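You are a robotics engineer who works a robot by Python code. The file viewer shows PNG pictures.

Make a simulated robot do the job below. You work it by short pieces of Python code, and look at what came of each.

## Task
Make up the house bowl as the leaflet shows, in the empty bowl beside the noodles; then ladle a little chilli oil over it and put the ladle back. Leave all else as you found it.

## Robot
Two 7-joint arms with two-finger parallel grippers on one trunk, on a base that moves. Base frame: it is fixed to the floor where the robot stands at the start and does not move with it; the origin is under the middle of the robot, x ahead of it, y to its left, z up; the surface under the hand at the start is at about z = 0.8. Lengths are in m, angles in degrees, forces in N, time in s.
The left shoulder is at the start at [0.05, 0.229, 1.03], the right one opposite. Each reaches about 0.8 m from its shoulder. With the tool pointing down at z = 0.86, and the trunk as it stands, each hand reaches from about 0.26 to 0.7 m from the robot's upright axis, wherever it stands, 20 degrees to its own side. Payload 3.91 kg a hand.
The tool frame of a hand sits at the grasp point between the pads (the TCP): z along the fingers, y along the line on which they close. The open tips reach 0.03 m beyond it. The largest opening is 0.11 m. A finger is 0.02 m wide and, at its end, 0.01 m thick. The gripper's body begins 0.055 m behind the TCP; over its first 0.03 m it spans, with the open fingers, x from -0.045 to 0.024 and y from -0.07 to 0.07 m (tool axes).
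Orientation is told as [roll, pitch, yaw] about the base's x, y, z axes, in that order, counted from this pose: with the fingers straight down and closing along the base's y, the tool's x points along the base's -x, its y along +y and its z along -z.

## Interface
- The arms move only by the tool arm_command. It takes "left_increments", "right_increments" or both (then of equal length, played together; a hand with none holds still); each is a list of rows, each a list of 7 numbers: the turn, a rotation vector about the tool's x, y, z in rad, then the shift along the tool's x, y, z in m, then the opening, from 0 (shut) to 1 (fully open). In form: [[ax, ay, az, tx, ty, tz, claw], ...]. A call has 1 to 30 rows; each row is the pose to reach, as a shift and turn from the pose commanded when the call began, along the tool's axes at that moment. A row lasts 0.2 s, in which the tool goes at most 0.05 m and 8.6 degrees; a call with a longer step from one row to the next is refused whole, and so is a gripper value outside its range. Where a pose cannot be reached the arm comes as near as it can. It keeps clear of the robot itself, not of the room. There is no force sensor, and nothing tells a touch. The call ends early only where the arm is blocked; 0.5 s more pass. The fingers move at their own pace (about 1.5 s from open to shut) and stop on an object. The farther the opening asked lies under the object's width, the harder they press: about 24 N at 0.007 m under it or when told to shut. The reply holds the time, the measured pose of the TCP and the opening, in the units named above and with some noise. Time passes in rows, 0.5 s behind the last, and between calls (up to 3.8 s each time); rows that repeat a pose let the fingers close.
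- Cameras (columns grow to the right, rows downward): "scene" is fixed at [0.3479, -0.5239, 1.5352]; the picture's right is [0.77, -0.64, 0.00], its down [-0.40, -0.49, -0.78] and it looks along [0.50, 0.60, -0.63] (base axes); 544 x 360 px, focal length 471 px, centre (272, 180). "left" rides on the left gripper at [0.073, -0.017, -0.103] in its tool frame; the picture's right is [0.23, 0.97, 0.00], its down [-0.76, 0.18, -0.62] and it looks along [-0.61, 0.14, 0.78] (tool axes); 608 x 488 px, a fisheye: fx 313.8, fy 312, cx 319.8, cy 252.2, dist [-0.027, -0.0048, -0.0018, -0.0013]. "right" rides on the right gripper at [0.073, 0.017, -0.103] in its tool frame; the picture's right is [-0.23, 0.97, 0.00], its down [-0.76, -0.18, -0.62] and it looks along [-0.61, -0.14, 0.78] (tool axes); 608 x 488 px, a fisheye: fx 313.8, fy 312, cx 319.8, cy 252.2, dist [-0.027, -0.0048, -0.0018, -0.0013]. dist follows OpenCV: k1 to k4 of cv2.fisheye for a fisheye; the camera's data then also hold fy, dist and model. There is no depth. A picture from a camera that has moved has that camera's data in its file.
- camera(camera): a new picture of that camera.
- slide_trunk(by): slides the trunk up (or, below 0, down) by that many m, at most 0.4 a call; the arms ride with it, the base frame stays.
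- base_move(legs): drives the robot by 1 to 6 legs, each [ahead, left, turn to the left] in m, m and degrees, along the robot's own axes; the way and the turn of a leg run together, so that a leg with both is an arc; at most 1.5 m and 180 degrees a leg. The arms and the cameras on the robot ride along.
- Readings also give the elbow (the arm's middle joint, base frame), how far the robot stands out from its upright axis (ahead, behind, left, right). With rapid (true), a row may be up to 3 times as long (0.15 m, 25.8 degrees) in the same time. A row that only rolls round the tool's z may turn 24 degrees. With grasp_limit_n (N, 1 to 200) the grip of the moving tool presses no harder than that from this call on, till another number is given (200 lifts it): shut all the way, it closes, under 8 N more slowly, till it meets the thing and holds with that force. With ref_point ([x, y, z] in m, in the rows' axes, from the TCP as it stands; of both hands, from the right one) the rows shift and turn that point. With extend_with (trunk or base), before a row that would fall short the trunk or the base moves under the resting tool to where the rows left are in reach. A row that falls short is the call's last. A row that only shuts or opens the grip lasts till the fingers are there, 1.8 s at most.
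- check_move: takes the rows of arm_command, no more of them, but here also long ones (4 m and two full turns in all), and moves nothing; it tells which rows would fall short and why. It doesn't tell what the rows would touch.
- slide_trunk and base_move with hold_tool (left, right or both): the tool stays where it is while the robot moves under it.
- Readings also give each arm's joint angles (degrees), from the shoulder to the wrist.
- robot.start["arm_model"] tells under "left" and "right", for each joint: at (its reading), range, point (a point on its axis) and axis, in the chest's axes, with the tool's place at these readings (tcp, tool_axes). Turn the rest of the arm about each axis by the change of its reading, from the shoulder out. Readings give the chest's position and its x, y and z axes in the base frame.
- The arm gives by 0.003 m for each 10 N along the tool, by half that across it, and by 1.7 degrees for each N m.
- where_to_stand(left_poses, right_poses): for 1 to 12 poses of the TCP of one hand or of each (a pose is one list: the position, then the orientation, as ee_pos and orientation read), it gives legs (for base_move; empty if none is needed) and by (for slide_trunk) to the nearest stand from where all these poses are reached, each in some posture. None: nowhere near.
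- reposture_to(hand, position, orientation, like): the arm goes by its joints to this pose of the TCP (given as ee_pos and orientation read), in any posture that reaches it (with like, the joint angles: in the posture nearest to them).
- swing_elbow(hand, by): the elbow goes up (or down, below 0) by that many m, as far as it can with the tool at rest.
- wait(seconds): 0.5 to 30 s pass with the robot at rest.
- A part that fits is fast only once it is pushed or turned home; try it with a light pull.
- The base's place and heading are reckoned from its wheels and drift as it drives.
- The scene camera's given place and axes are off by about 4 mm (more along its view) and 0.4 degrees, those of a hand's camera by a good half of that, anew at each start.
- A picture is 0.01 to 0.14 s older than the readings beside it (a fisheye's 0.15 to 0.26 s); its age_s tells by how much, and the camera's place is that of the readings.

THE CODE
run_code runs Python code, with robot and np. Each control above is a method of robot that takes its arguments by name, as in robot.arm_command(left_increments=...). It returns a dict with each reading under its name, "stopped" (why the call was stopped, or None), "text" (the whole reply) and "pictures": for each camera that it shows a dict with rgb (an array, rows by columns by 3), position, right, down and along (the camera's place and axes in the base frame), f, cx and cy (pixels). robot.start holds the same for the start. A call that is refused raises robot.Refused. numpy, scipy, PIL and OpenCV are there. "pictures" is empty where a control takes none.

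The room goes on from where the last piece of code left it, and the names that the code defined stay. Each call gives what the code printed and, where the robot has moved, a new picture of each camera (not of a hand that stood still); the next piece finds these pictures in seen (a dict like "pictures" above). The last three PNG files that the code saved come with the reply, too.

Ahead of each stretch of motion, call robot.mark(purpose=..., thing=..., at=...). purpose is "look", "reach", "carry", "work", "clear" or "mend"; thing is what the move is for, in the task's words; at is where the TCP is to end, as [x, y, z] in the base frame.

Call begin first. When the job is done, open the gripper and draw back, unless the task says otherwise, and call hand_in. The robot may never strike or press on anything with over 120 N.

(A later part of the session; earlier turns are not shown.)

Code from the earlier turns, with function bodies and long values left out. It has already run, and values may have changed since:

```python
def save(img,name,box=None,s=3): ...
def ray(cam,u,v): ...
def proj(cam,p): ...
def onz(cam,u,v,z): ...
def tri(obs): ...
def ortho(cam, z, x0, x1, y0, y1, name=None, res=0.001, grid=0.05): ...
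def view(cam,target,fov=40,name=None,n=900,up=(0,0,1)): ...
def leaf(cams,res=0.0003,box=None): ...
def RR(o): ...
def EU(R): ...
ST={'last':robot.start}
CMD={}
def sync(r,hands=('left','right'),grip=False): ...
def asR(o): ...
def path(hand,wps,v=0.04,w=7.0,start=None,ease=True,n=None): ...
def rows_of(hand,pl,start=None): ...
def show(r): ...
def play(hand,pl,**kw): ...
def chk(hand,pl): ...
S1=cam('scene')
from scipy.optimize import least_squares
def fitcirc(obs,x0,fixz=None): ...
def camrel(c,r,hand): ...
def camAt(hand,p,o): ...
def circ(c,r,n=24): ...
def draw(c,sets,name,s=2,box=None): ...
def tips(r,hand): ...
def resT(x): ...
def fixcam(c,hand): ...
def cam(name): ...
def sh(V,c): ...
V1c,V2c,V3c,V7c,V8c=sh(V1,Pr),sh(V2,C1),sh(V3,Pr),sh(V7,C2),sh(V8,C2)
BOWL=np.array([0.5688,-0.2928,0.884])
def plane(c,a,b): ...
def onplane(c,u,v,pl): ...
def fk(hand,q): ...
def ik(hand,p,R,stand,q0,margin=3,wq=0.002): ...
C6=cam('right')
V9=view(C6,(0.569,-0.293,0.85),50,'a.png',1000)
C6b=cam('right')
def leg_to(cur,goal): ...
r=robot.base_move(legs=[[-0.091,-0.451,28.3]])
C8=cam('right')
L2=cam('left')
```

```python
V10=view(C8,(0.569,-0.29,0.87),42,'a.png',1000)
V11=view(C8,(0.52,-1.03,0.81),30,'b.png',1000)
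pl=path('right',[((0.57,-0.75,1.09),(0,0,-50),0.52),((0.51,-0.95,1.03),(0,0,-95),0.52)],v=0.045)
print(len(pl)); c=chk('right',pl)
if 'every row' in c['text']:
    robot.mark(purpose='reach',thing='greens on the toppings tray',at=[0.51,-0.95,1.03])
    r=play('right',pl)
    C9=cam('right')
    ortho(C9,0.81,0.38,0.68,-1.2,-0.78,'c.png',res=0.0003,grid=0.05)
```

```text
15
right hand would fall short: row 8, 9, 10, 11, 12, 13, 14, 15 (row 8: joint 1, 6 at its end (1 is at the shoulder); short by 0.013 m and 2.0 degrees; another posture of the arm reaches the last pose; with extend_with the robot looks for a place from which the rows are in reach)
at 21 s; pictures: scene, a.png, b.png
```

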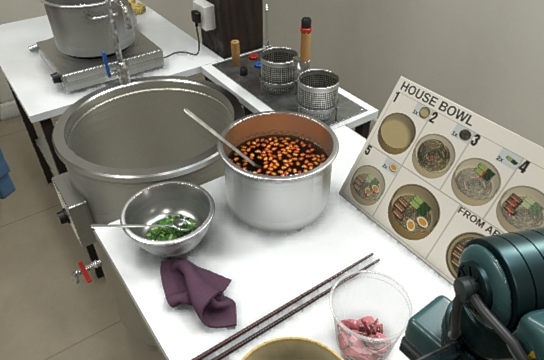

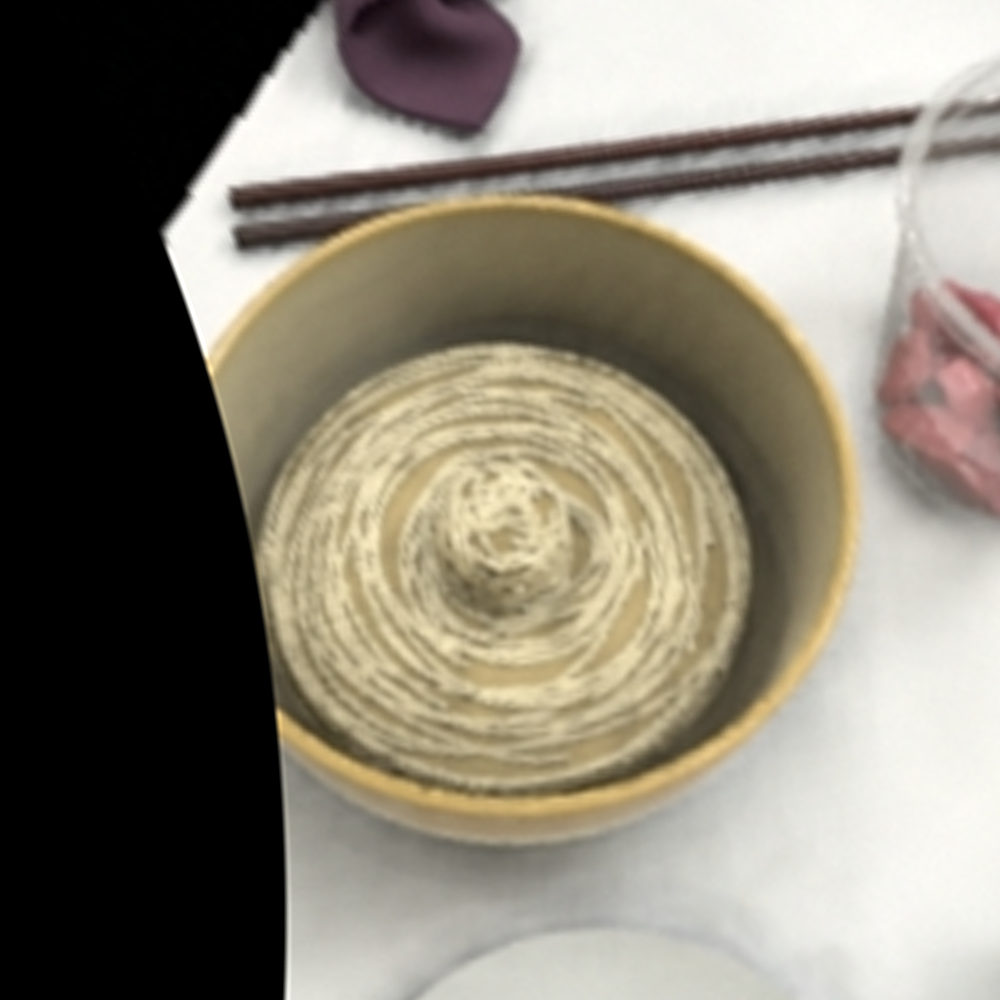

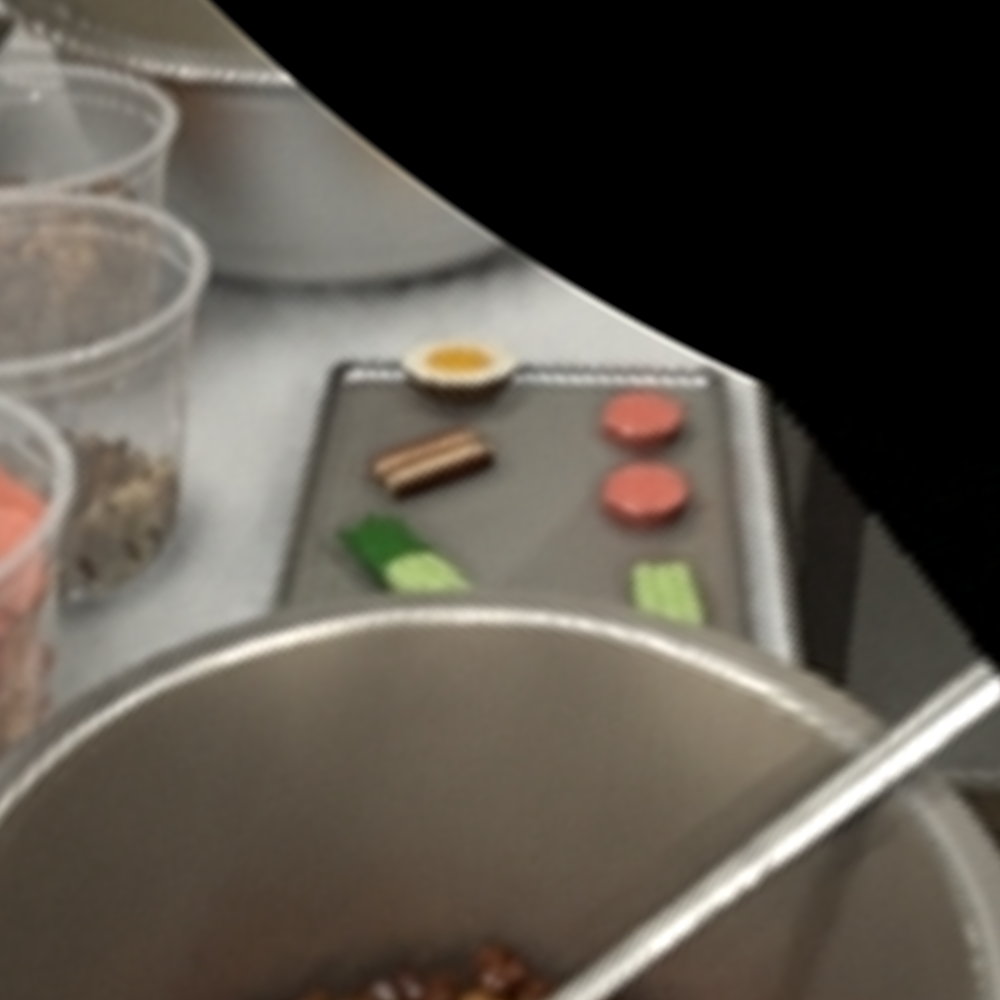

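```python
def chk2(hand,wps,**k):
    pl=path(hand,wps,**k); n=len(pl)
    if n>30:
        idx=np.unique(np.linspace(0,n-1,30).round().astype(int)); pl=[pl[i] for i in idx]
    t=robot.check_move(**{hand+'_increments':rows_of(hand,pl)})['text']
    import re
    m=re.search(r'\(row (\d+)',t)
    if m: print('  first short at',np.round(pl[int(m.group(1))-1][0],3),np.round(EU(pl[int(m.group(1))-1][1])),'|',t[t.find('('):][:150])
    else: print('  ',t)
    return 'every row' in t
for zt in (1.0,1.04):
  for xm in (0.56,0.62,0.68):
    for end in ((0.51,-0.95,1.0),(0.55,-1.0,1.0)):
        print(zt,xm,end)
        chk2('right',[((xm,-0.68,zt),(0,0,-50),0.52),(end,(0,0,-95),0.52),((0.46,-0.95,0.84),(0,0,-95),0.52),((0.46,-0.87,0.84),(0,0,-95),0.52)],v=0.045)
```

```text
1.0 0.56 (0.51, -0.95, 1.0)
   every row is in reach
1.0 0.56 (0.55, -1.0, 1.0)
   every row is in reach
1.0 0.62 (0.51, -0.95, 1.0)
   every row is in reach
1.0 0.62 (0.55, -1.0, 1.0)
   every row is in reach
1.0 0.68 (0.51, -0.95, 1.0)
   every row is in reach
1.0 0.68 (0.55, -1.0, 1.0)
   every row is in reach
1.04 0.56 (0.51, -0.95, 1.0)
   every row is in reach
1.04 0.56 (0.55, -1.0, 1.0)
   every row is in reach
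1.04 0.62 (0.51, -0.95, 1.0)
   every row is in reach
1.04 0.62 (0.55, -1.0, 1.0)
   every row is in reach
1.04 0.68 (0.51, -0.95, 1.0)
   every row is in reach
1.04 0.68 (0.55, -1.0, 1.0)
   every row is in reach
at 21 s; pictures: scene
```

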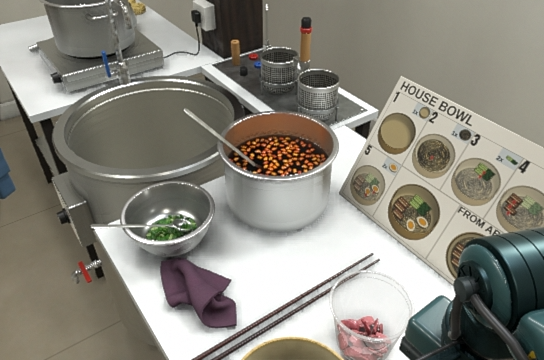

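```python
wp=[((0.585,-0.68,1.03),(0,0,-50),0.52),((0.51,-0.965,1.0),(0,0,-95),0.52)]
if chk2('right',wp,v=0.045):
    robot.mark(purpose='reach',thing='greens on the toppings tray',at=[0.51,-0.965,1.0])
    r=play('right',path('right',wp,v=0.045)); print(r['right_elbow'])
    C9=cam('right')
    ortho(C9,0.81,0.38,0.68,-1.2,-0.78,'c.png',res=0.0003,grid=0.05)
```

```text
every row is in reach
right t 24.3 [0.5101, -0.967, 0.9994] [0.1, 0.3, -95.0] open 0.0572 err [ 0.0001 -0.002  -0.0006] 0.3 q [96.8, 114.6, -83.0, 84.3, -94.0, 102.7, -87.4] chest z 1.1357
[0.218, -0.9366, 1.1244]
at 24 s; pictures: scene, right, c.png
```

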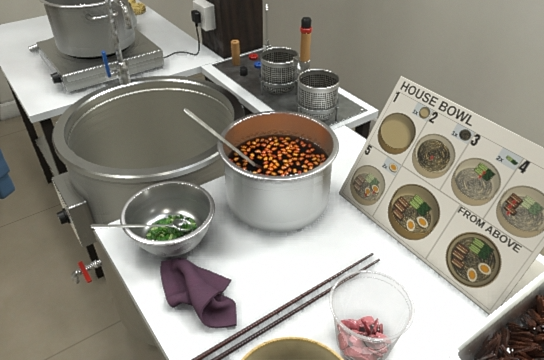

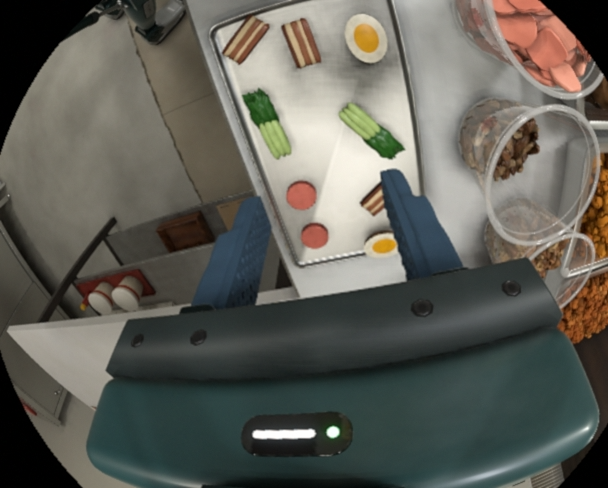

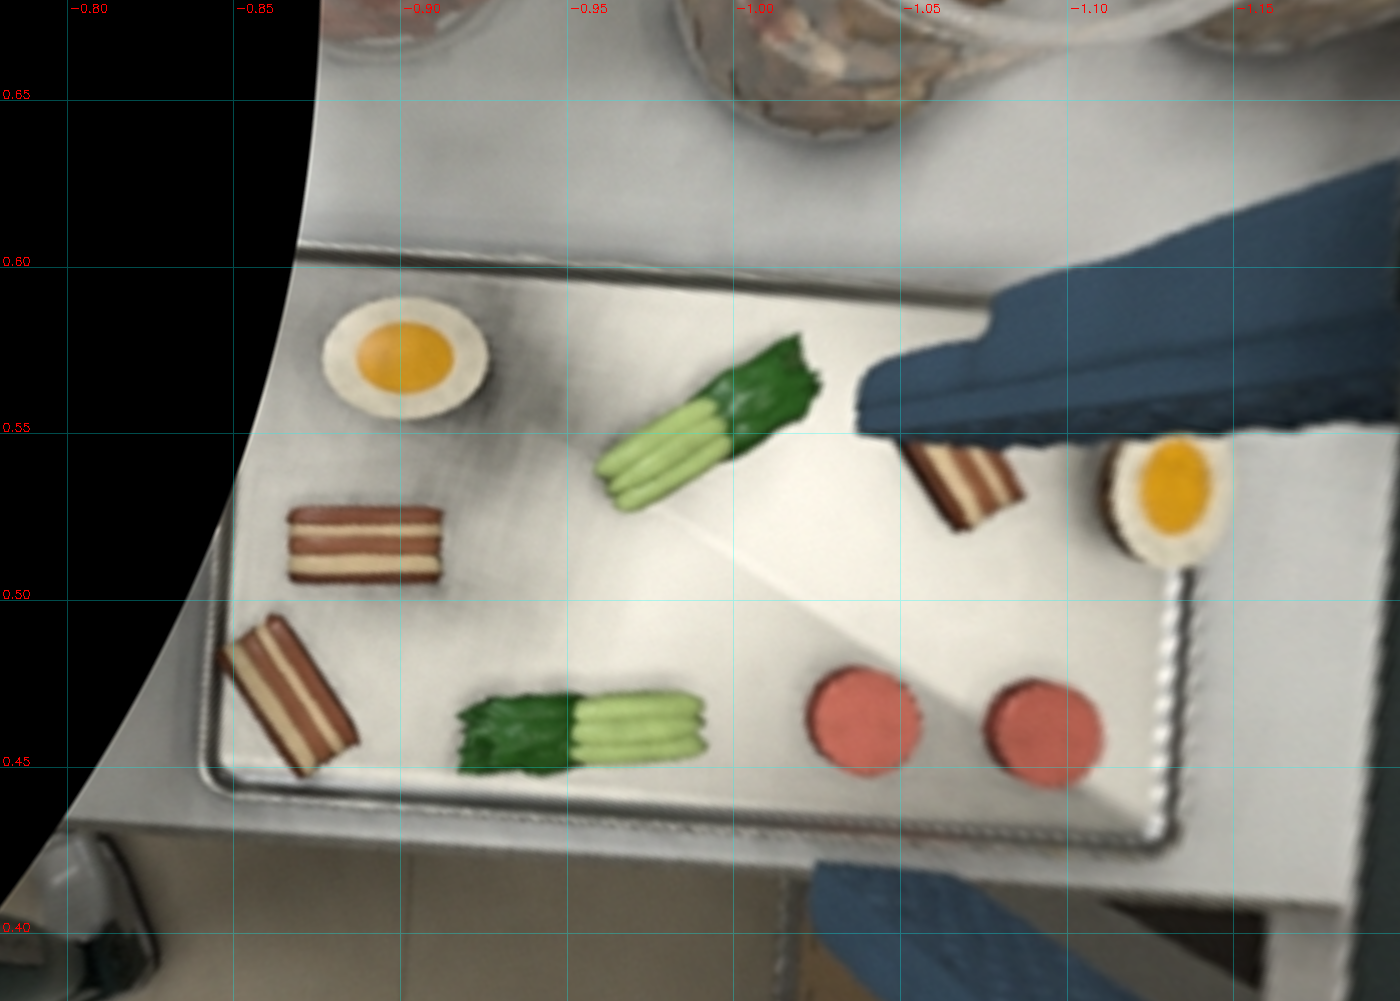

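```python
def opix(x0,x1,y0,y1,res,u,v,z): return np.array([x1-v*res,y1-u*res,z])
def o9(u,v): return (C9,*proj(C9,opix(0.38,0.68,-1.2,-0.78,0.0003,u,v,0.81)))
for nm,a,b in [('saus1',(866,722),(646,489)),('saus2',(1046,735),(643,414)),('yolk2',(1176,486),(459,360)),('greenA bound',(722,425),(403,557)),('greenB stalk end',(703,728),(662,565)),('pork3 corner',(1024,494),(478,430)),('pork3 corner2',(962,530),(494,452)),('tray corner',(1165,842),(718,374))]:
    p,e=tri([o9(*a),(V11,*b)]); print(nm,np.round(p,4),e)
print('bowl now',fitcirc([(V10,[(215,365),(300,268),(400,215),(510,201),(640,226),(750,297),(825,400),(850,510),(830,620),(765,715),(670,778),(510,808),(380,788),(285,728)])],[.57,-.29,.88,.09],0.884))
print('nest now',fitcirc([(V10,[(262,540),(310,430),(400,366),(510,343),(620,373),(710,455),(750,560),(735,650)])],[.57,-.29,.88,.09],0.834),onz(V10,508,512,0.857))
# outer profile of bowl from silhouettes
def prof(c,pts,cen):
    zs=np.arange(0.80,0.886,0.006); out=[]
    for z in zs:
        q=np.atleast_2d(onz(c,[p[0] for p in pts],[p[1] for p in pts],z)); out.append(np.hypot(q[:,0]-cen[0],q[:,1]-cen[1]).min())
    return {round(z,3):round(o,4) for z,o in zip(zs,out)}
print(prof(V1c,[(75,720),(95,765),(125,812),(165,853),(215,885),(270,902),(330,907),(400,896),(460,868),(520,820),(560,765),(585,700)],BOWL))
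V12=view(C9,(0.53,-1.08,0.81),40,'a.png',1000)
V13=view(L2,(0.57,-0.29,0.85),30,'b.png',1000)
```

```text
saus1 [ 0.4634 -1.0411  0.807 ] [0.6 1.7]
saus2 [ 0.4598 -1.0952  0.8075] [0.8 2.1]
yolk2 [ 0.5346 -1.13    0.8134] [0.4 1.1]
greenA bound [ 0.5542 -0.9975  0.8074] [1.5 4.2]
greenB stalk end [ 0.4617 -0.9917  0.807 ] [0.8 2.2]
pork3 corner [ 0.5297 -1.0919  0.8026] [1.8 5.2]
pork3 corner2 [ 0.5212 -1.0715  0.8049] [0.3 0.9]
tray corner [ 0.4249 -1.1355  0.8022] [0.2 0.4]
bowl now (array([ 0.5724, -0.289 ,  0.884 ,  0.0929]), 0.0009)
nest now (array([ 0.57  , -0.2903,  0.834 ,  0.0756]), 0.0006) [ 0.57185084 -0.28812201  0.857     ]
{np.float64(0.8): np.float64(0.0753), np.float64(0.806): np.float64(0.0782), np.float64(0.812): np.float64(0.081), np.float64(0.818): np.float64(0.0837), np.float64(0.824): np.float64(0.0865), np.float64(0.83): np.float64(0.0887), np.float64(0.836): np.float64(0.0905), np.float64(0.842): np.float64(0.0919), np.float64(0.848): np.float64(0.0927), np.float64(0.854): np.float64(0.0931), np.float64(0.86): np.float64(0.0932), np.float64(0.866): np.float64(0.0935), np.float64(0.872): np.float64(0.0931), np.float64(0.878): np.float64(0.0929), np.float64(0.884): np.float64(0.0929)}
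at 24 s; pictures: a.png, b.png
```

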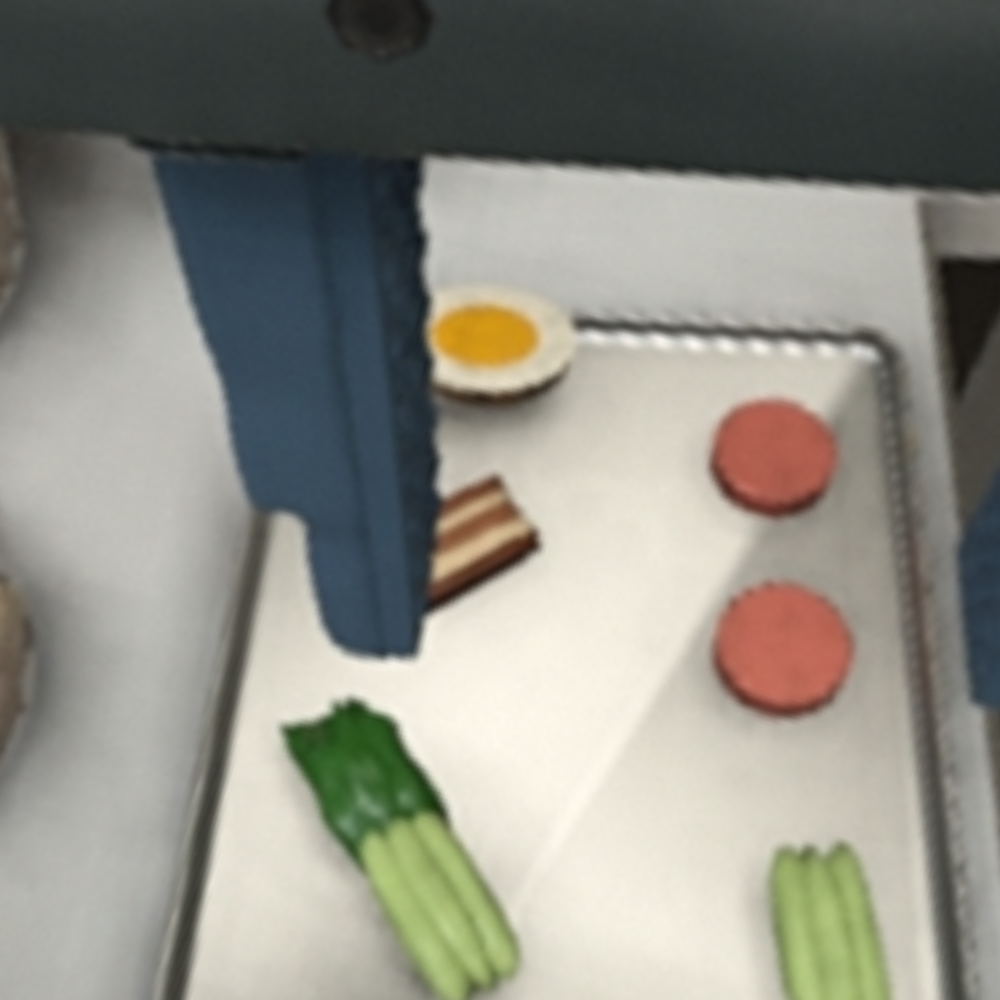

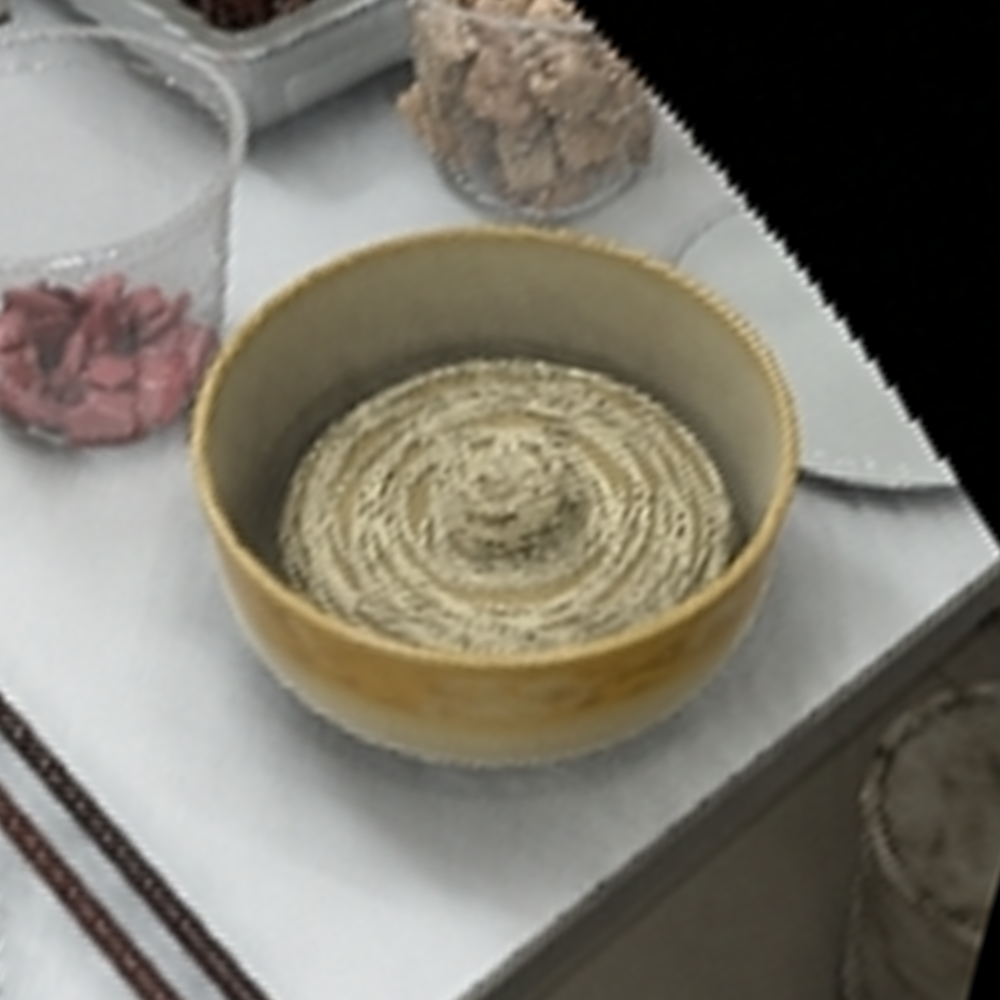

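```python
V14=view(C9,(0.70,-1.0,0.88),70,'a.png',1000)
V15=view(C8,(0.70,-0.98,0.88),36,'b.png',1000)
save(S1['rgb'],'c.png',(260,110,480,360),4)
```

```text
at 24 s; pictures: a.png, b.png, c.png
```

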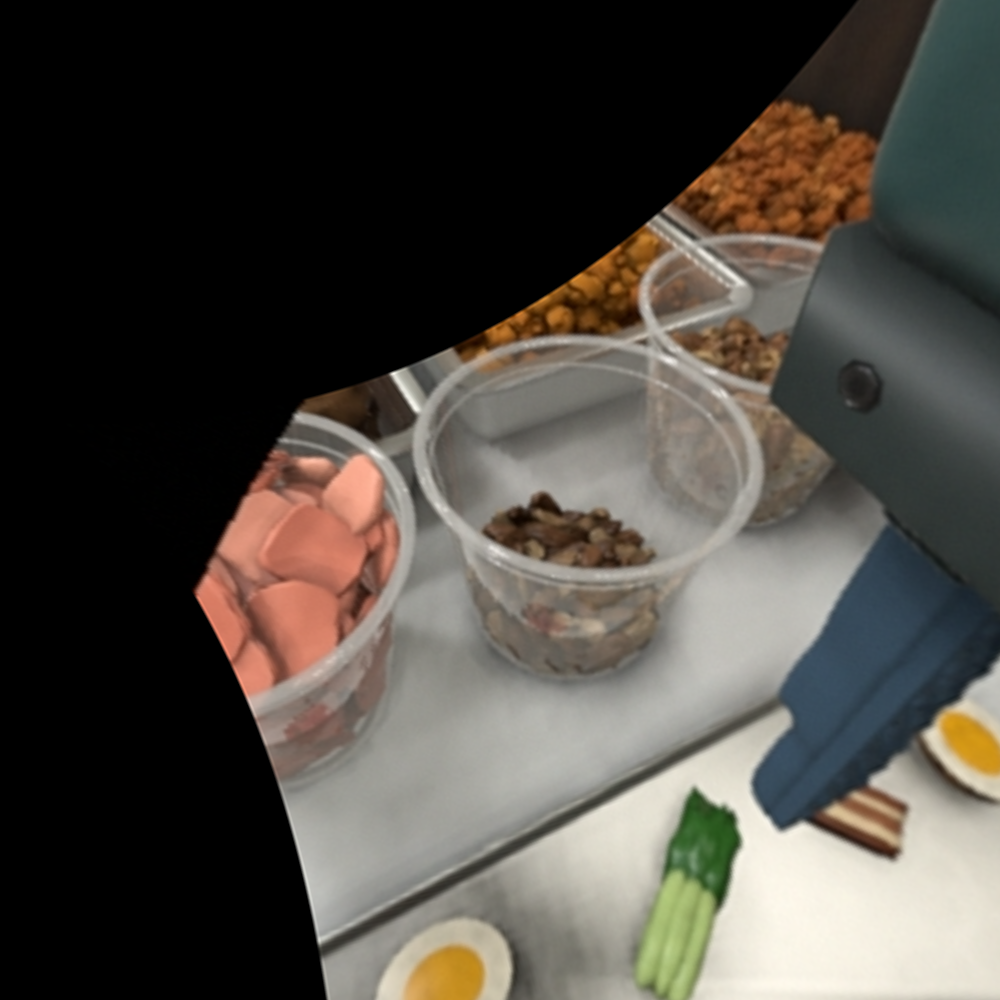

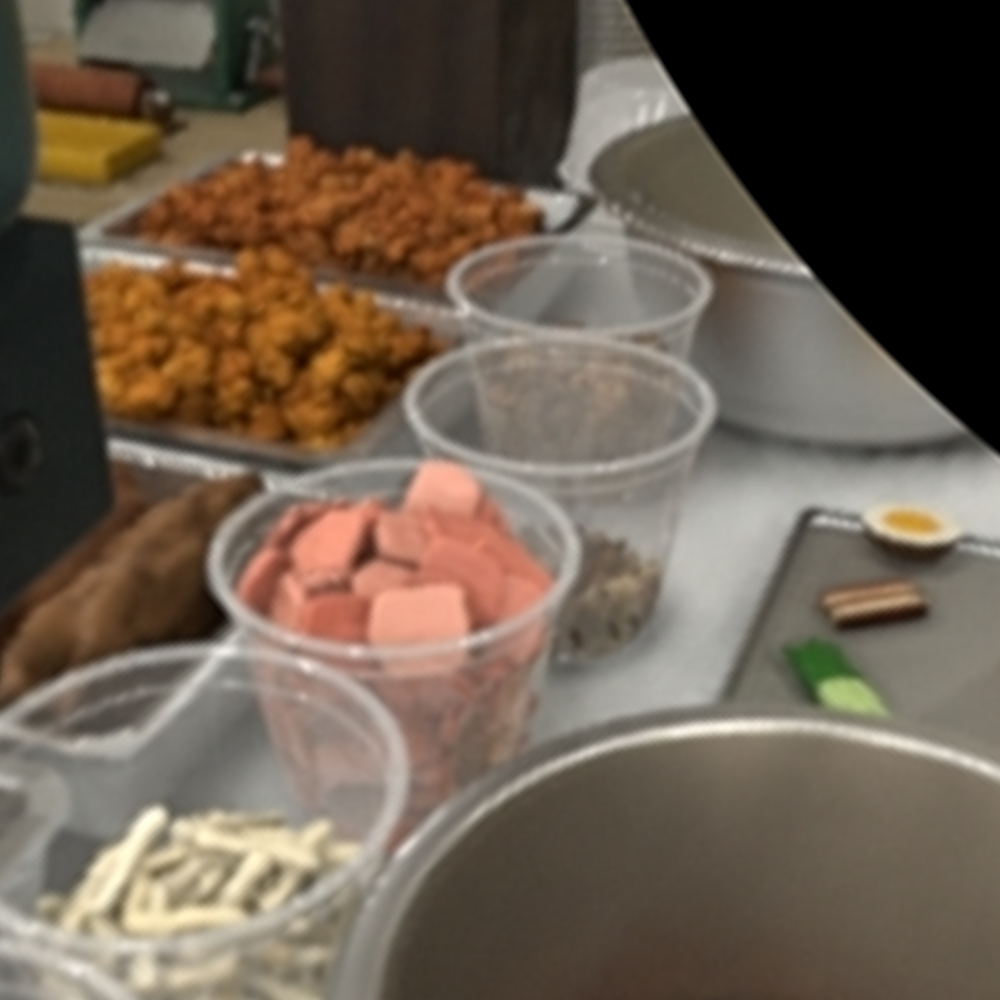

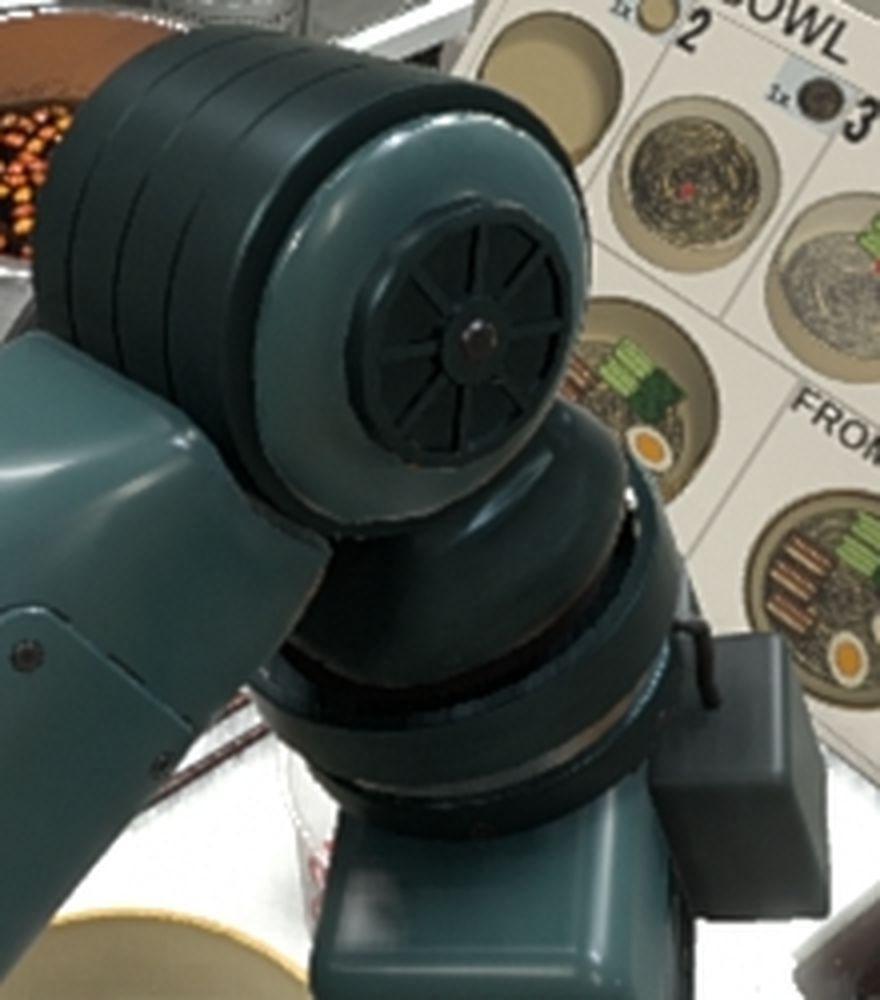

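```python
c1=fitcirc([(V14,[(420,450),(450,380),(560,340),(680,365),(745,430),(755,490),(700,555),(590,576),(490,548),(440,505)]),(V15,[(408,400),(460,353),(560,337),(670,362),(714,408),(670,455),(560,470),(450,448)])],[.69,-1.03,.92,.06]);print(c1)
c2=fitcirc([(V14,[(300,415),(375,455),(408,540),(390,610),(330,670),(260,703)]),(V15,[(212,565),(270,495),(400,463),(520,490),(575,550),(540,610),(400,652),(270,630)])],[.72,-.89,.92,.06]);print(c2)
c3=fitcirc([(V14,[(643,295),(680,252),(750,238),(815,246),(680,355),(760,388)]),(V15,[(449,285),(500,248),(580,237),(670,252),(709,285),(670,322),(490,320)])],[.71,-1.16,.92,.06]);print(c3)
print('cup base',[fitcirc([(V14,[(480,625),(510,660),(570,680),(630,665),(657,635)])],[.69,-1.03,.8,.04],z) for z in (0.79,0.8,0.81)])
V16=view(C8,(0.535,-0.71,0.92),50,'a.png',1000)
V17=view(C8,(0.72,-0.45,0.9),80,'b.png',1000)
```

```text
(array([ 0.6914, -1.0356,  0.9026,  0.0666]), 0.0016)
(array([ 0.7145, -0.896 ,  0.9031,  0.0656]), 0.0013)
(array([ 0.7214, -1.1782,  0.8987,  0.0681]), 0.0025)
cup base [(array([ 0.6938, -1.038 ,  0.79  ,  0.0498]), 0.0001), (array([ 0.6886, -1.0336,  0.8   ,  0.0482]), 0.0001), (array([ 0.6834, -1.0291,  0.81  ,  0.0466]), 0.0001)]
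at 24 s; pictures: a.png, b.png
```

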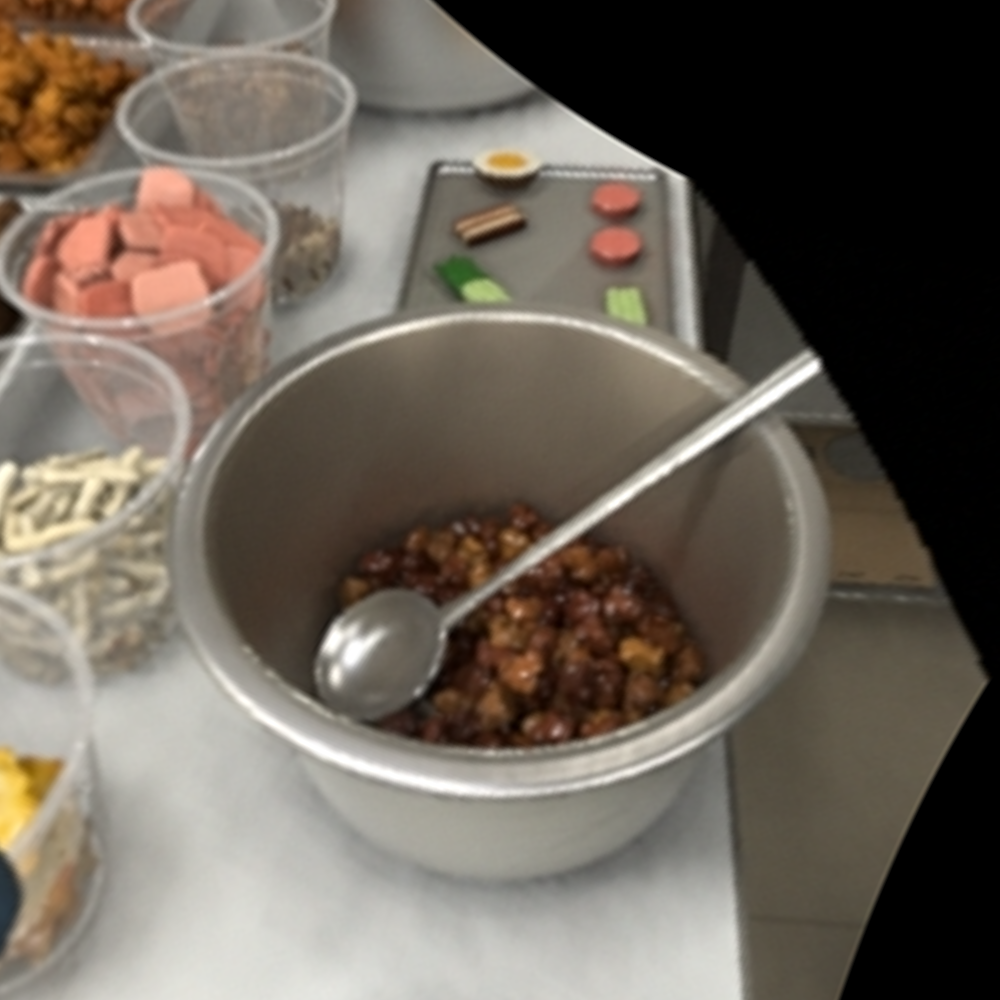

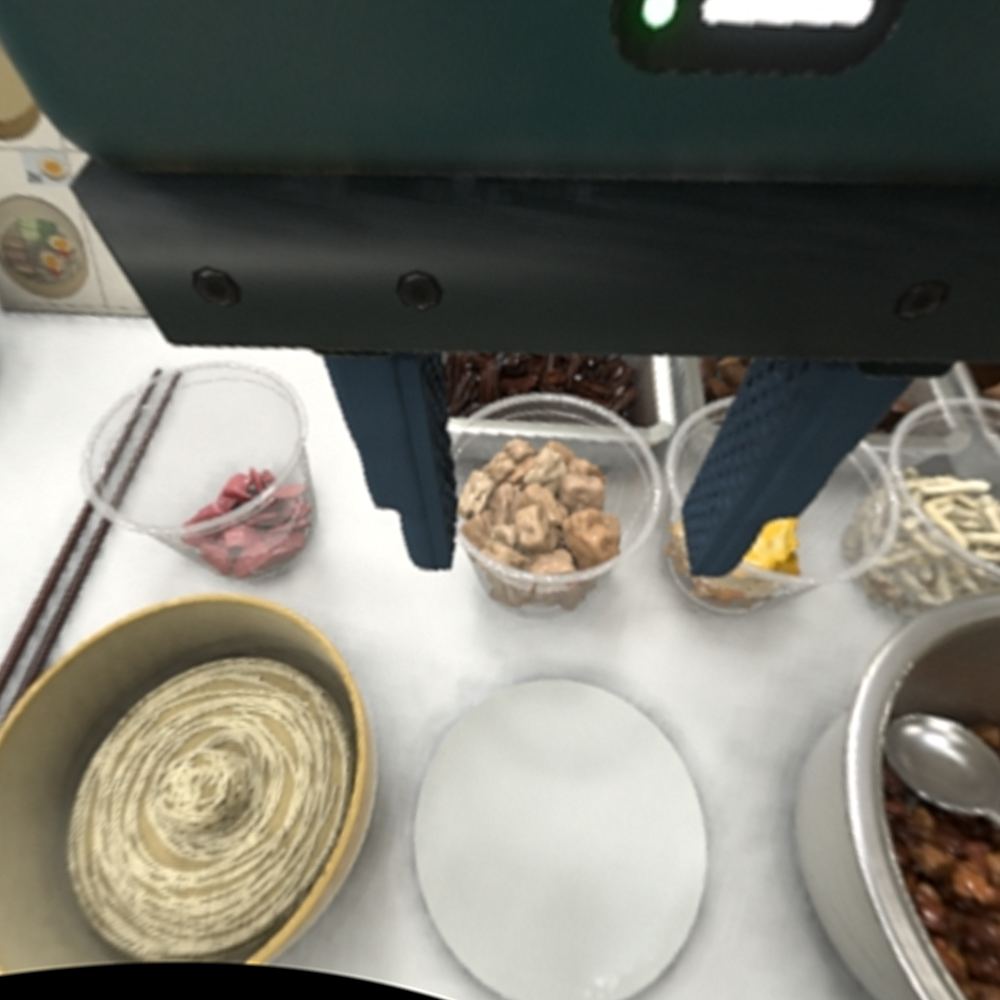

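```python
pot=fitcirc([(V16,[(168,560),(215,425),(340,335),(490,305),(640,325),(760,400),(828,540),(790,665),(680,760),(490,797),(330,765),(210,675)])],[.53,-.71,.92,.11],0.9225)[0]; print(pot)
cups=[c1[0],c2[0],c3[0]]
for pts in ([(83,470),(130,395),(220,364),(290,385),(306,440),(270,500),(170,533),(105,512)],[(455,425),(545,394),(630,425),(660,490),(630,560),(550,583),(480,555)],[(668,480),(700,415),(897,500),(860,572),(800,585)],[(893,450),(915,412),(965,398),(910,520),(960,565)]):
    cc=fitcirc([(V17,pts)],[.75,-.5,.9,.06],0.903)[0]; print(cc); cups.append(cc)
BOWL=np.array([0.5724,-0.289,0.884]); NEST=np.array([0.571,-0.290,0.835])
def boxpts(x,y,z,d=0.006):
    g=[np.linspace(a,b,max(2,int(np.ceil((b-a)/d))+1)) for a,b in (x,y,z)]
    X=np.stack(np.meshgrid(*g,indexing='ij'),-1)
    m=np.zeros(X.shape[:3],bool); m[[0,-1]]=1; m[:,[0,-1]]=1; m[:,:,[0,-1]]=1
    return X[m]
def hand_pts(w,hand='right'):
    sy=1 if hand=='right' else -1
    d={}
    f=[]
    for s_ in (1,-1):
        for (t,z0,z1,hw) in ((0.010,0.008,0.03,0.01),(0.0165,-0.055,0.008,0.0115)):
            f.append(boxpts((-hw,hw),tuple(sorted((s_*w/2,s_*(w/2+t)))),(z0,z1),0.004))
    d['finger']=np.vstack(f)
    d['body']=np.vstack([boxpts((-0.024,0.024),(-0.07,0.07),(-0.115,-0.055)),boxpts((-0.05,-0.024),(-0.03,0.03),(-0.125,-0.06))])
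    a=np.linspace(0,2*np.pi,24); d['wrist']=np.vstack([np.stack([0.048*np.cos(a),0.048*np.sin(a),np.full(24,z)],1) for z in np.arange(-0.24,-0.11,0.01)])
    u=np.random.RandomState(0).randn(300,3); u/=np.linalg.norm(u,axis=1,keepdims=True)
    d['cam']=np.array([0.082,0.019*sy,-0.114])+0.032*u
    return d
def d_prof(P,c,prof):
    # distance to a surface of revolution given as a polyline of (r,z)
    r=np.hypot(P[:,0]-c[0],P[:,1]-c[1]); Q=np.stack([r,P[:,2]],1); best=np.full(len(P),9.)
    for a,b in zip(prof[:-1],prof[1:]):
        a=np.array(a);b=np.array(b); t=np.clip((Q-a)@(b-a)/((b-a)@(b-a)),0,1)
        best=np.minimum(best,np.linalg.norm(Q-a-t[:,None]*(b-a),axis=1))
    return best
def d_seg(P,a,b):
    a=np.array(a);b=np.array(b); t=np.clip((P-a)@(b-a)/((b-a)@(b-a)),0,1); return np.linalg.norm(P-a-t[:,None]*(b-a),axis=1)
def obst(P):
    o={}
    o['pot']=d_prof(P,pot,[(0.09,0.8),(0.102,0.912),(0.114,0.915),(0.114,0.924),(0.098,0.924),(0.085,0.8)])
    o['spoon']=d_seg(P,(0.565,-0.742,0.813),(0.382,-0.776,0.975))-0.007
    for i,c in enumerate(cups): o['cup%d'%i]=d_prof(P,c,[(0.049,0.795),(0.062,0.895),(0.068,0.9),(0.068,0.905),(0,0.925 if i==1 else 0.905)])
    o['bowl']=d_prof(P,BOWL,[(0.076,0.82),(0.083,0.832),(0.087,0.845),(0.089,0.86),(0.0905,0.885),(0.095,0.885),(0.094,0.84)])
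    o['knob']=d_prof(P,NEST,[(0.0215,0.835),(0.0205,0.857),(0,0.857)])
    return o
def clear(p,o,w,hand='right',top=3):
    R=asR(o); res=[]
    for k,Q in hand_pts(w,hand).items():
        for n,d in obst(np.array(p)+Q@R.T).items(): res.append((round(float(d.min()),4),k,n))
    return sorted(res)[:top]
def clearpath(pl,hand='right',w=None):
    best={}
    for i,(p,R,g) in enumerate(pl):
        for d,k,n in clear(p,R,w if w is not None else g*0.11,hand,6):
            if (k,n) not in best or d<best[(k,n)][0]: best[(k,n)]=(d,i)
    return sorted([(v[0],k,v[1]) for k,v in best.items()])[:4]
print('greenA',clear((0.553,-0.994,0.83),(0,0,-56.5),0.04))
print('greenB',clear((0.4605,-0.955,0.83),(0,0,-177),0.09))
CY=np.radians(-4.5); UP=np.array([np.cos(CY),np.sin(CY),0]); RT=np.array([np.sin(CY),-np.cos(CY),0])
def spot(up,right,z): return np.array([*(BOWL+UP*up+RT*right)[:2],z])
print('place far',spot(0.059,0.001,0.868),clear(spot(0.059,0.001,0.868),(0,0,-94.5),0.03))
print('place near',clear(spot(0.034,0.001,0.868),(0,0,-4.5),0.08))
```

```text
[ 0.5354 -0.7073  0.9225  0.1146]
[ 0.7626 -0.2607  0.903   0.0675]
[ 0.7339 -0.4788  0.903   0.0683]
[-265.5828  220.6325    0.903   346.2142]
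[239.9535 557.0838   0.903  606.926 ]
greenA [(0.0194, 'body', 'cup0'), (0.0486, 'finger', 'cup0'), (0.0508, 'body', 'cup1')]
greenB [(0.0699, 'cam', 'cup0'), (0.0708, 'body', 'pot'), (0.0885, 'finger', 'pot')]
place far [ 0.63113966 -0.294626    0.868     ] [(0.0001, 'finger', 'bowl'), (0.0088, 'finger', 'knob'), (0.018, 'body', 'cup3')]
place near [(0.0155, 'finger', 'bowl'), (0.0259, 'finger', 'knob'), (0.038, 'body', 'bowl')]
at 24 s; pictures: none, as the robot has not moved
```

```python
cups[5]=fitcirc([(V17,[(668,480),(700,415),(897,500),(860,572),(800,585)])],[.735,-.62,.9,.067],0.903)[0]
cups[6]=fitcirc([(V17,[(893,450),(915,412),(965,398),(910,520),(960,565)])],[.73,-.76,.9,.067],0.903)[0]
print(cups[5:])
wp=[((0.546,-0.988,0.92),(0,0,-66),0.42),((0.553,-0.994,0.868),(0,0,-56.5),0.38,0.03)]
pl=path('right',wp); print(clearpath(pl))
if chk2('right',wp):
    robot.mark(purpose='reach',thing='first green',at=[0.553,-0.994,0.83])
    r=play('right',pl); print(r['right_elbow'])
    C10=cam('right')
    ortho(C10,0.805,0.42,0.64,-1.16,-0.88,'a.png',res=0.0002,grid=0.02)
    ortho(C9,0.805,0.42,0.64,-1.16,-0.88,'b.png',res=0.0002,grid=0.02)
```

```text
[array([ 0.7296, -0.6186,  0.903 ,  0.0664]), array([ 0.7221, -0.7613,  0.903 ,  0.0745])]
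[(0.0284, ('body', 'cup0'), 6), (0.0458, ('finger', 'cup0'), 6), (0.0539, ('body', 'cup1'), 6), (0.0786, ('cam', 'pot'), 6)]
   every row is in reach
right t 26.3 [0.5536, -0.9965, 0.867] [0.0, 0.0, -56.3] open 0.0422 err [ 0.0006 -0.0025 -0.001 ] 0.2 q [93.2, 104.8, -107.2, 66.3, -84.9, 76.7, -134.1] chest z 1.134
[0.2713, -0.9237, 1.1211]
at 26 s; pictures: scene, right, a.png, b.png
```

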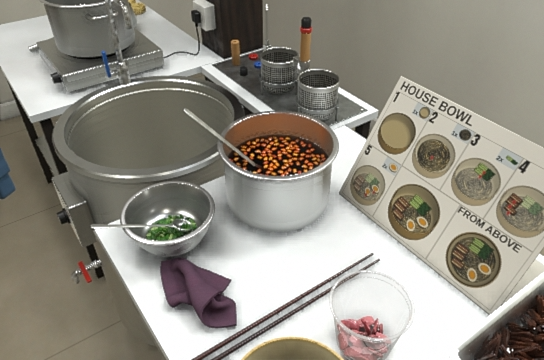

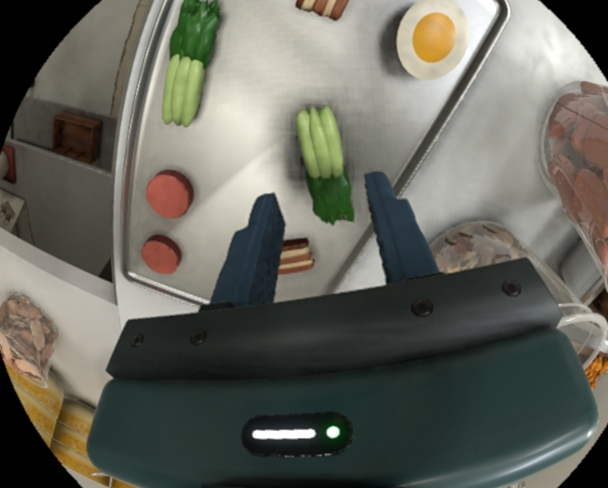

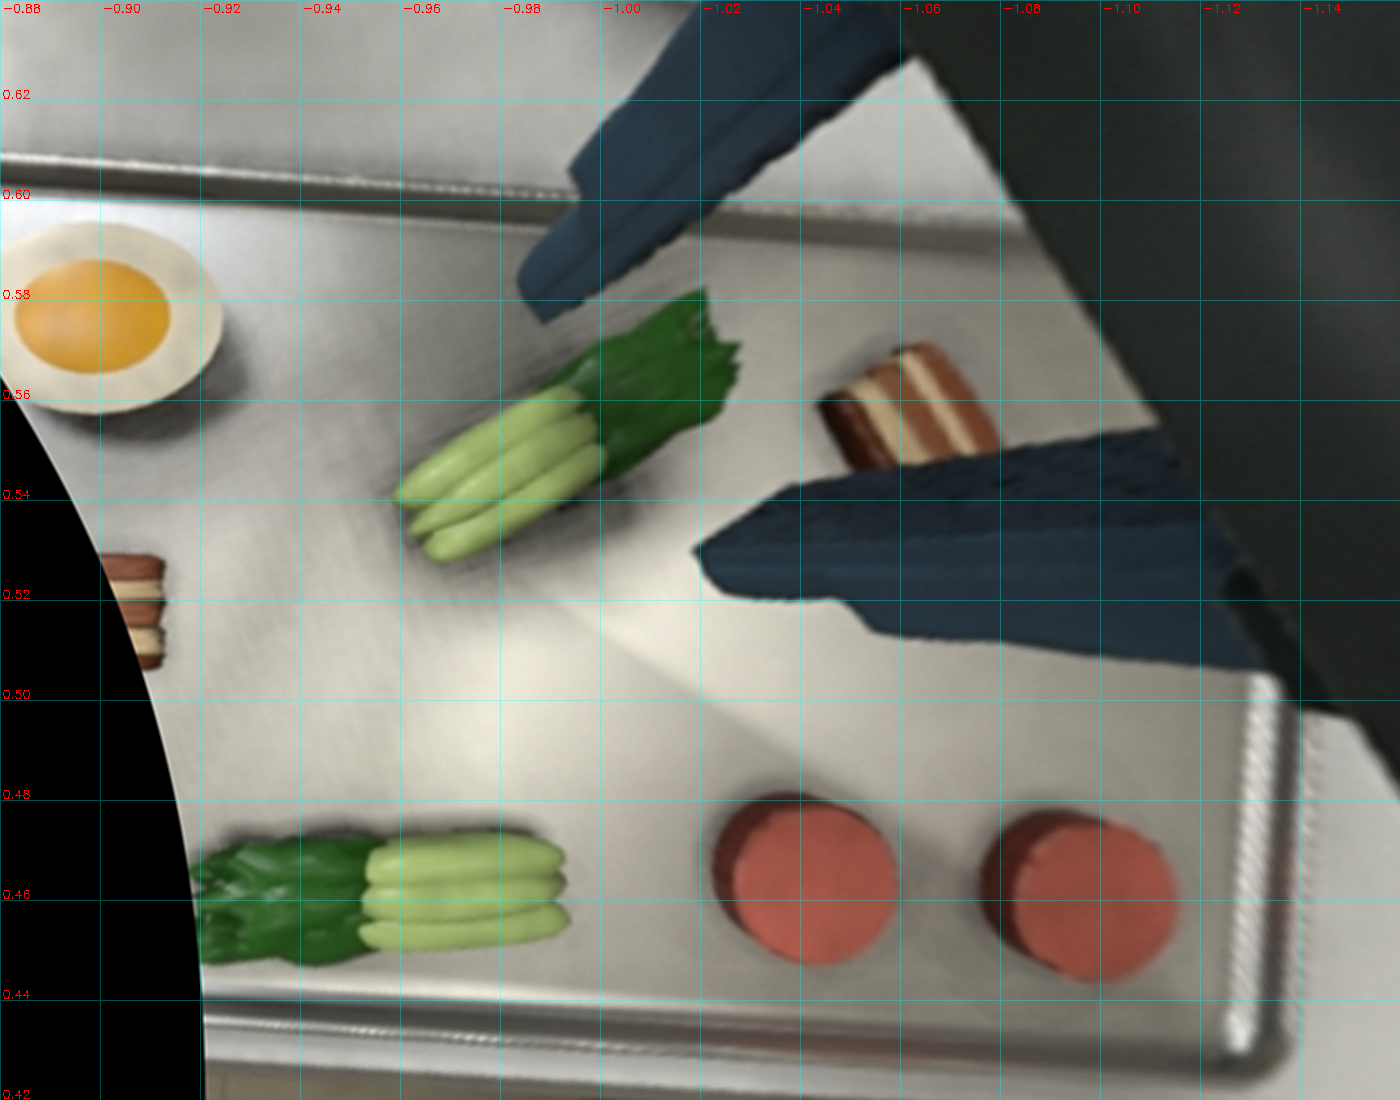

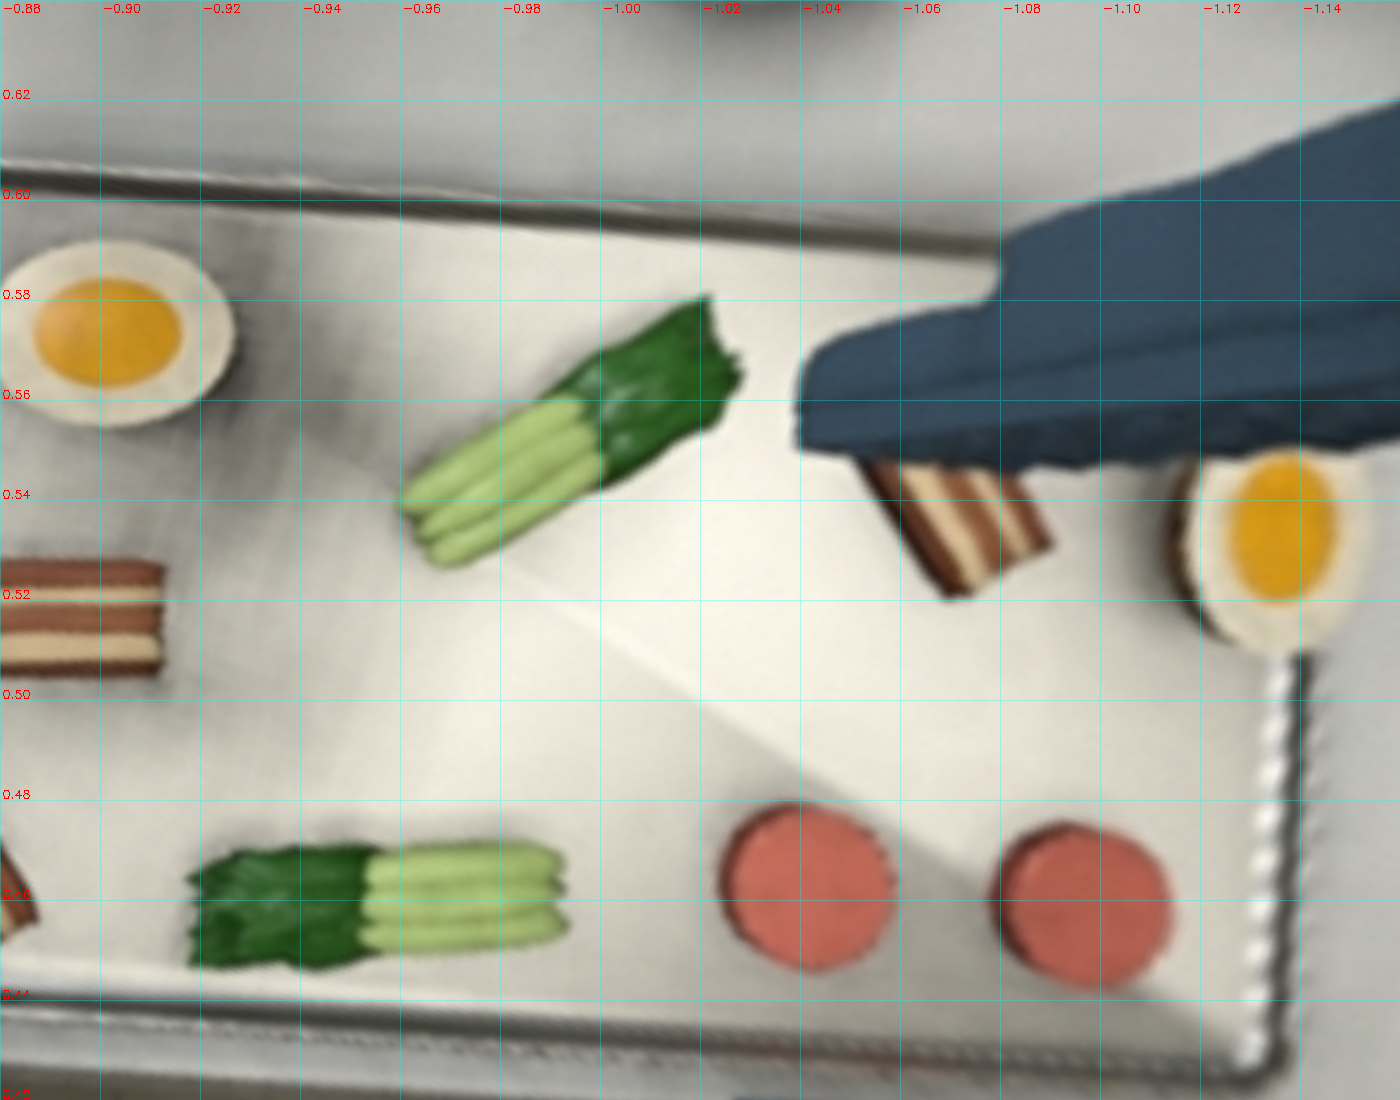

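```python
def oo(c,u,v): return (c,*proj(c,opix(0.42,0.64,-1.16,-0.88,0.0002,u,v,0.805)))
pairs={'saus1':((816,884),(812,890),(646,489)),'saus2':((1096,902),(1090,909),(643,414)),'yolk1':((92,316),(107,333),None),'stalkB':((567,922),(567,924),None),'stalkB2':((566,859),(565,862),None),'leafA':((706,288),(711,296),None),'stalkA':((394,497),(396,503),None),'pork1':((163,556),(162,563),None),'pork1b':((163,668),(161,676),None)}
for k,(a,b,c) in pairs.items():
    ob=[oo(C10,*a),oo(C9,*b)]
    print(k,*[np.round(x,4) for x in tri(ob)], *([np.round(x,4) for x in tri(ob+[(V11,*c)])] if c else []))
# sausage thickness: bottom arc vs top circle in C10
for nm,top,bot in (('s1',[(735,885),(760,825),(816,803),(875,828),(897,884),(875,942),(816,965),(757,942)],[(713,865),(722,830),(750,802),(790,792),(722,902)]),('s2',[(1015,902),(1040,842),(1096,820),(1155,845),(1178,902),(1155,960),(1096,983),(1040,960)],[(980,885),(990,850),(1015,822),(1055,810),(992,928)])):
    T=[oo(C10,*q)[1:] for q in top]; B=[oo(C10,*q)[1:] for q in bot]
    ct=fitcirc([(C10,T)],[.46,-1.05,.8,.016],0.807)[0]
    f=lambda z:[np.hypot(*(onz(C10,u,v,z[0])-ct[:3])[:2])-ct[3] for u,v in B]
    s=least_squares(f,[0.8]); print(nm,ct,'bottom',s.x,np.round(s.fun,4))
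```

```text
saus1 [ 0.4625 -1.0429  0.8047] [1.  0.7] [ 0.4634 -1.0419  0.8064] [0.7 1.  1.5]
saus2 [ 0.4594 -1.0974  0.8064] [1.1 0.8] [ 0.4597 -1.0972  0.8064] [0.8 1.  1.8]
yolk1 [ 0.5711 -0.9014  0.8224] [0.6 0.3]
stalkB [ 0.4547 -0.9941  0.803 ] [0.1 0.1]
stalkB2 [ 0.4671 -0.9941  0.802 ] [0.4 0.2]
leafA [ 0.5807 -1.0199  0.8087] [1.4 0.8]
stalkA [ 0.5388 -0.9553  0.824 ] [0. 0.]
pork1 [ 0.5281 -0.9125  0.8057] [1.4 0.8]
pork1b [ 0.5051 -0.9123  0.8002] [1.5 0.8]
s1 [ 0.4639 -1.0418  0.807   0.0161] bottom [0.79922097] [-0.0002  0.0002  0.0002  0.0001 -0.0006]
s2 [ 0.4605 -1.0973  0.807   0.0161] bottom [0.79928251] [ 0.0001 -0.0001  0.     -0.0002  0.    ]
at 26 s; pictures: none, as the robot has not moved
```

```python
def err(hand='right'): return np.array(ST['last'][hand+'_ee_pos'])-CMD[hand][0]
e0=err()
tg=np.array([0.5545,-0.993,0.8305])-e0
pl=path('right',[(tg,(0,0,-58.5),0.36,0.018)]); pl+=[(pl[-1][0],pl[-1][1],0.0)]
r=play('right',pl,grasp_limit_n=8)
GA=dict(p=np.array(r['right_ee_pos']),o=r['right_orientation'])
C11=cam('right'); save(C11['rgb'],'a.png',(200,80,440,300),5)
```

```text
right t 29.5 [0.5554, -0.9912, 0.8348] [0.0, -0.1, -58.5] open 0.0222 err [ 0.0015 -0.0007  0.0033] 0.1 q [91.4, 102.3, -113.9, 64.8, -80.3, 69.6, -132.2] chest z 1.134
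at 30 s; pictures: scene, right, a.png
```

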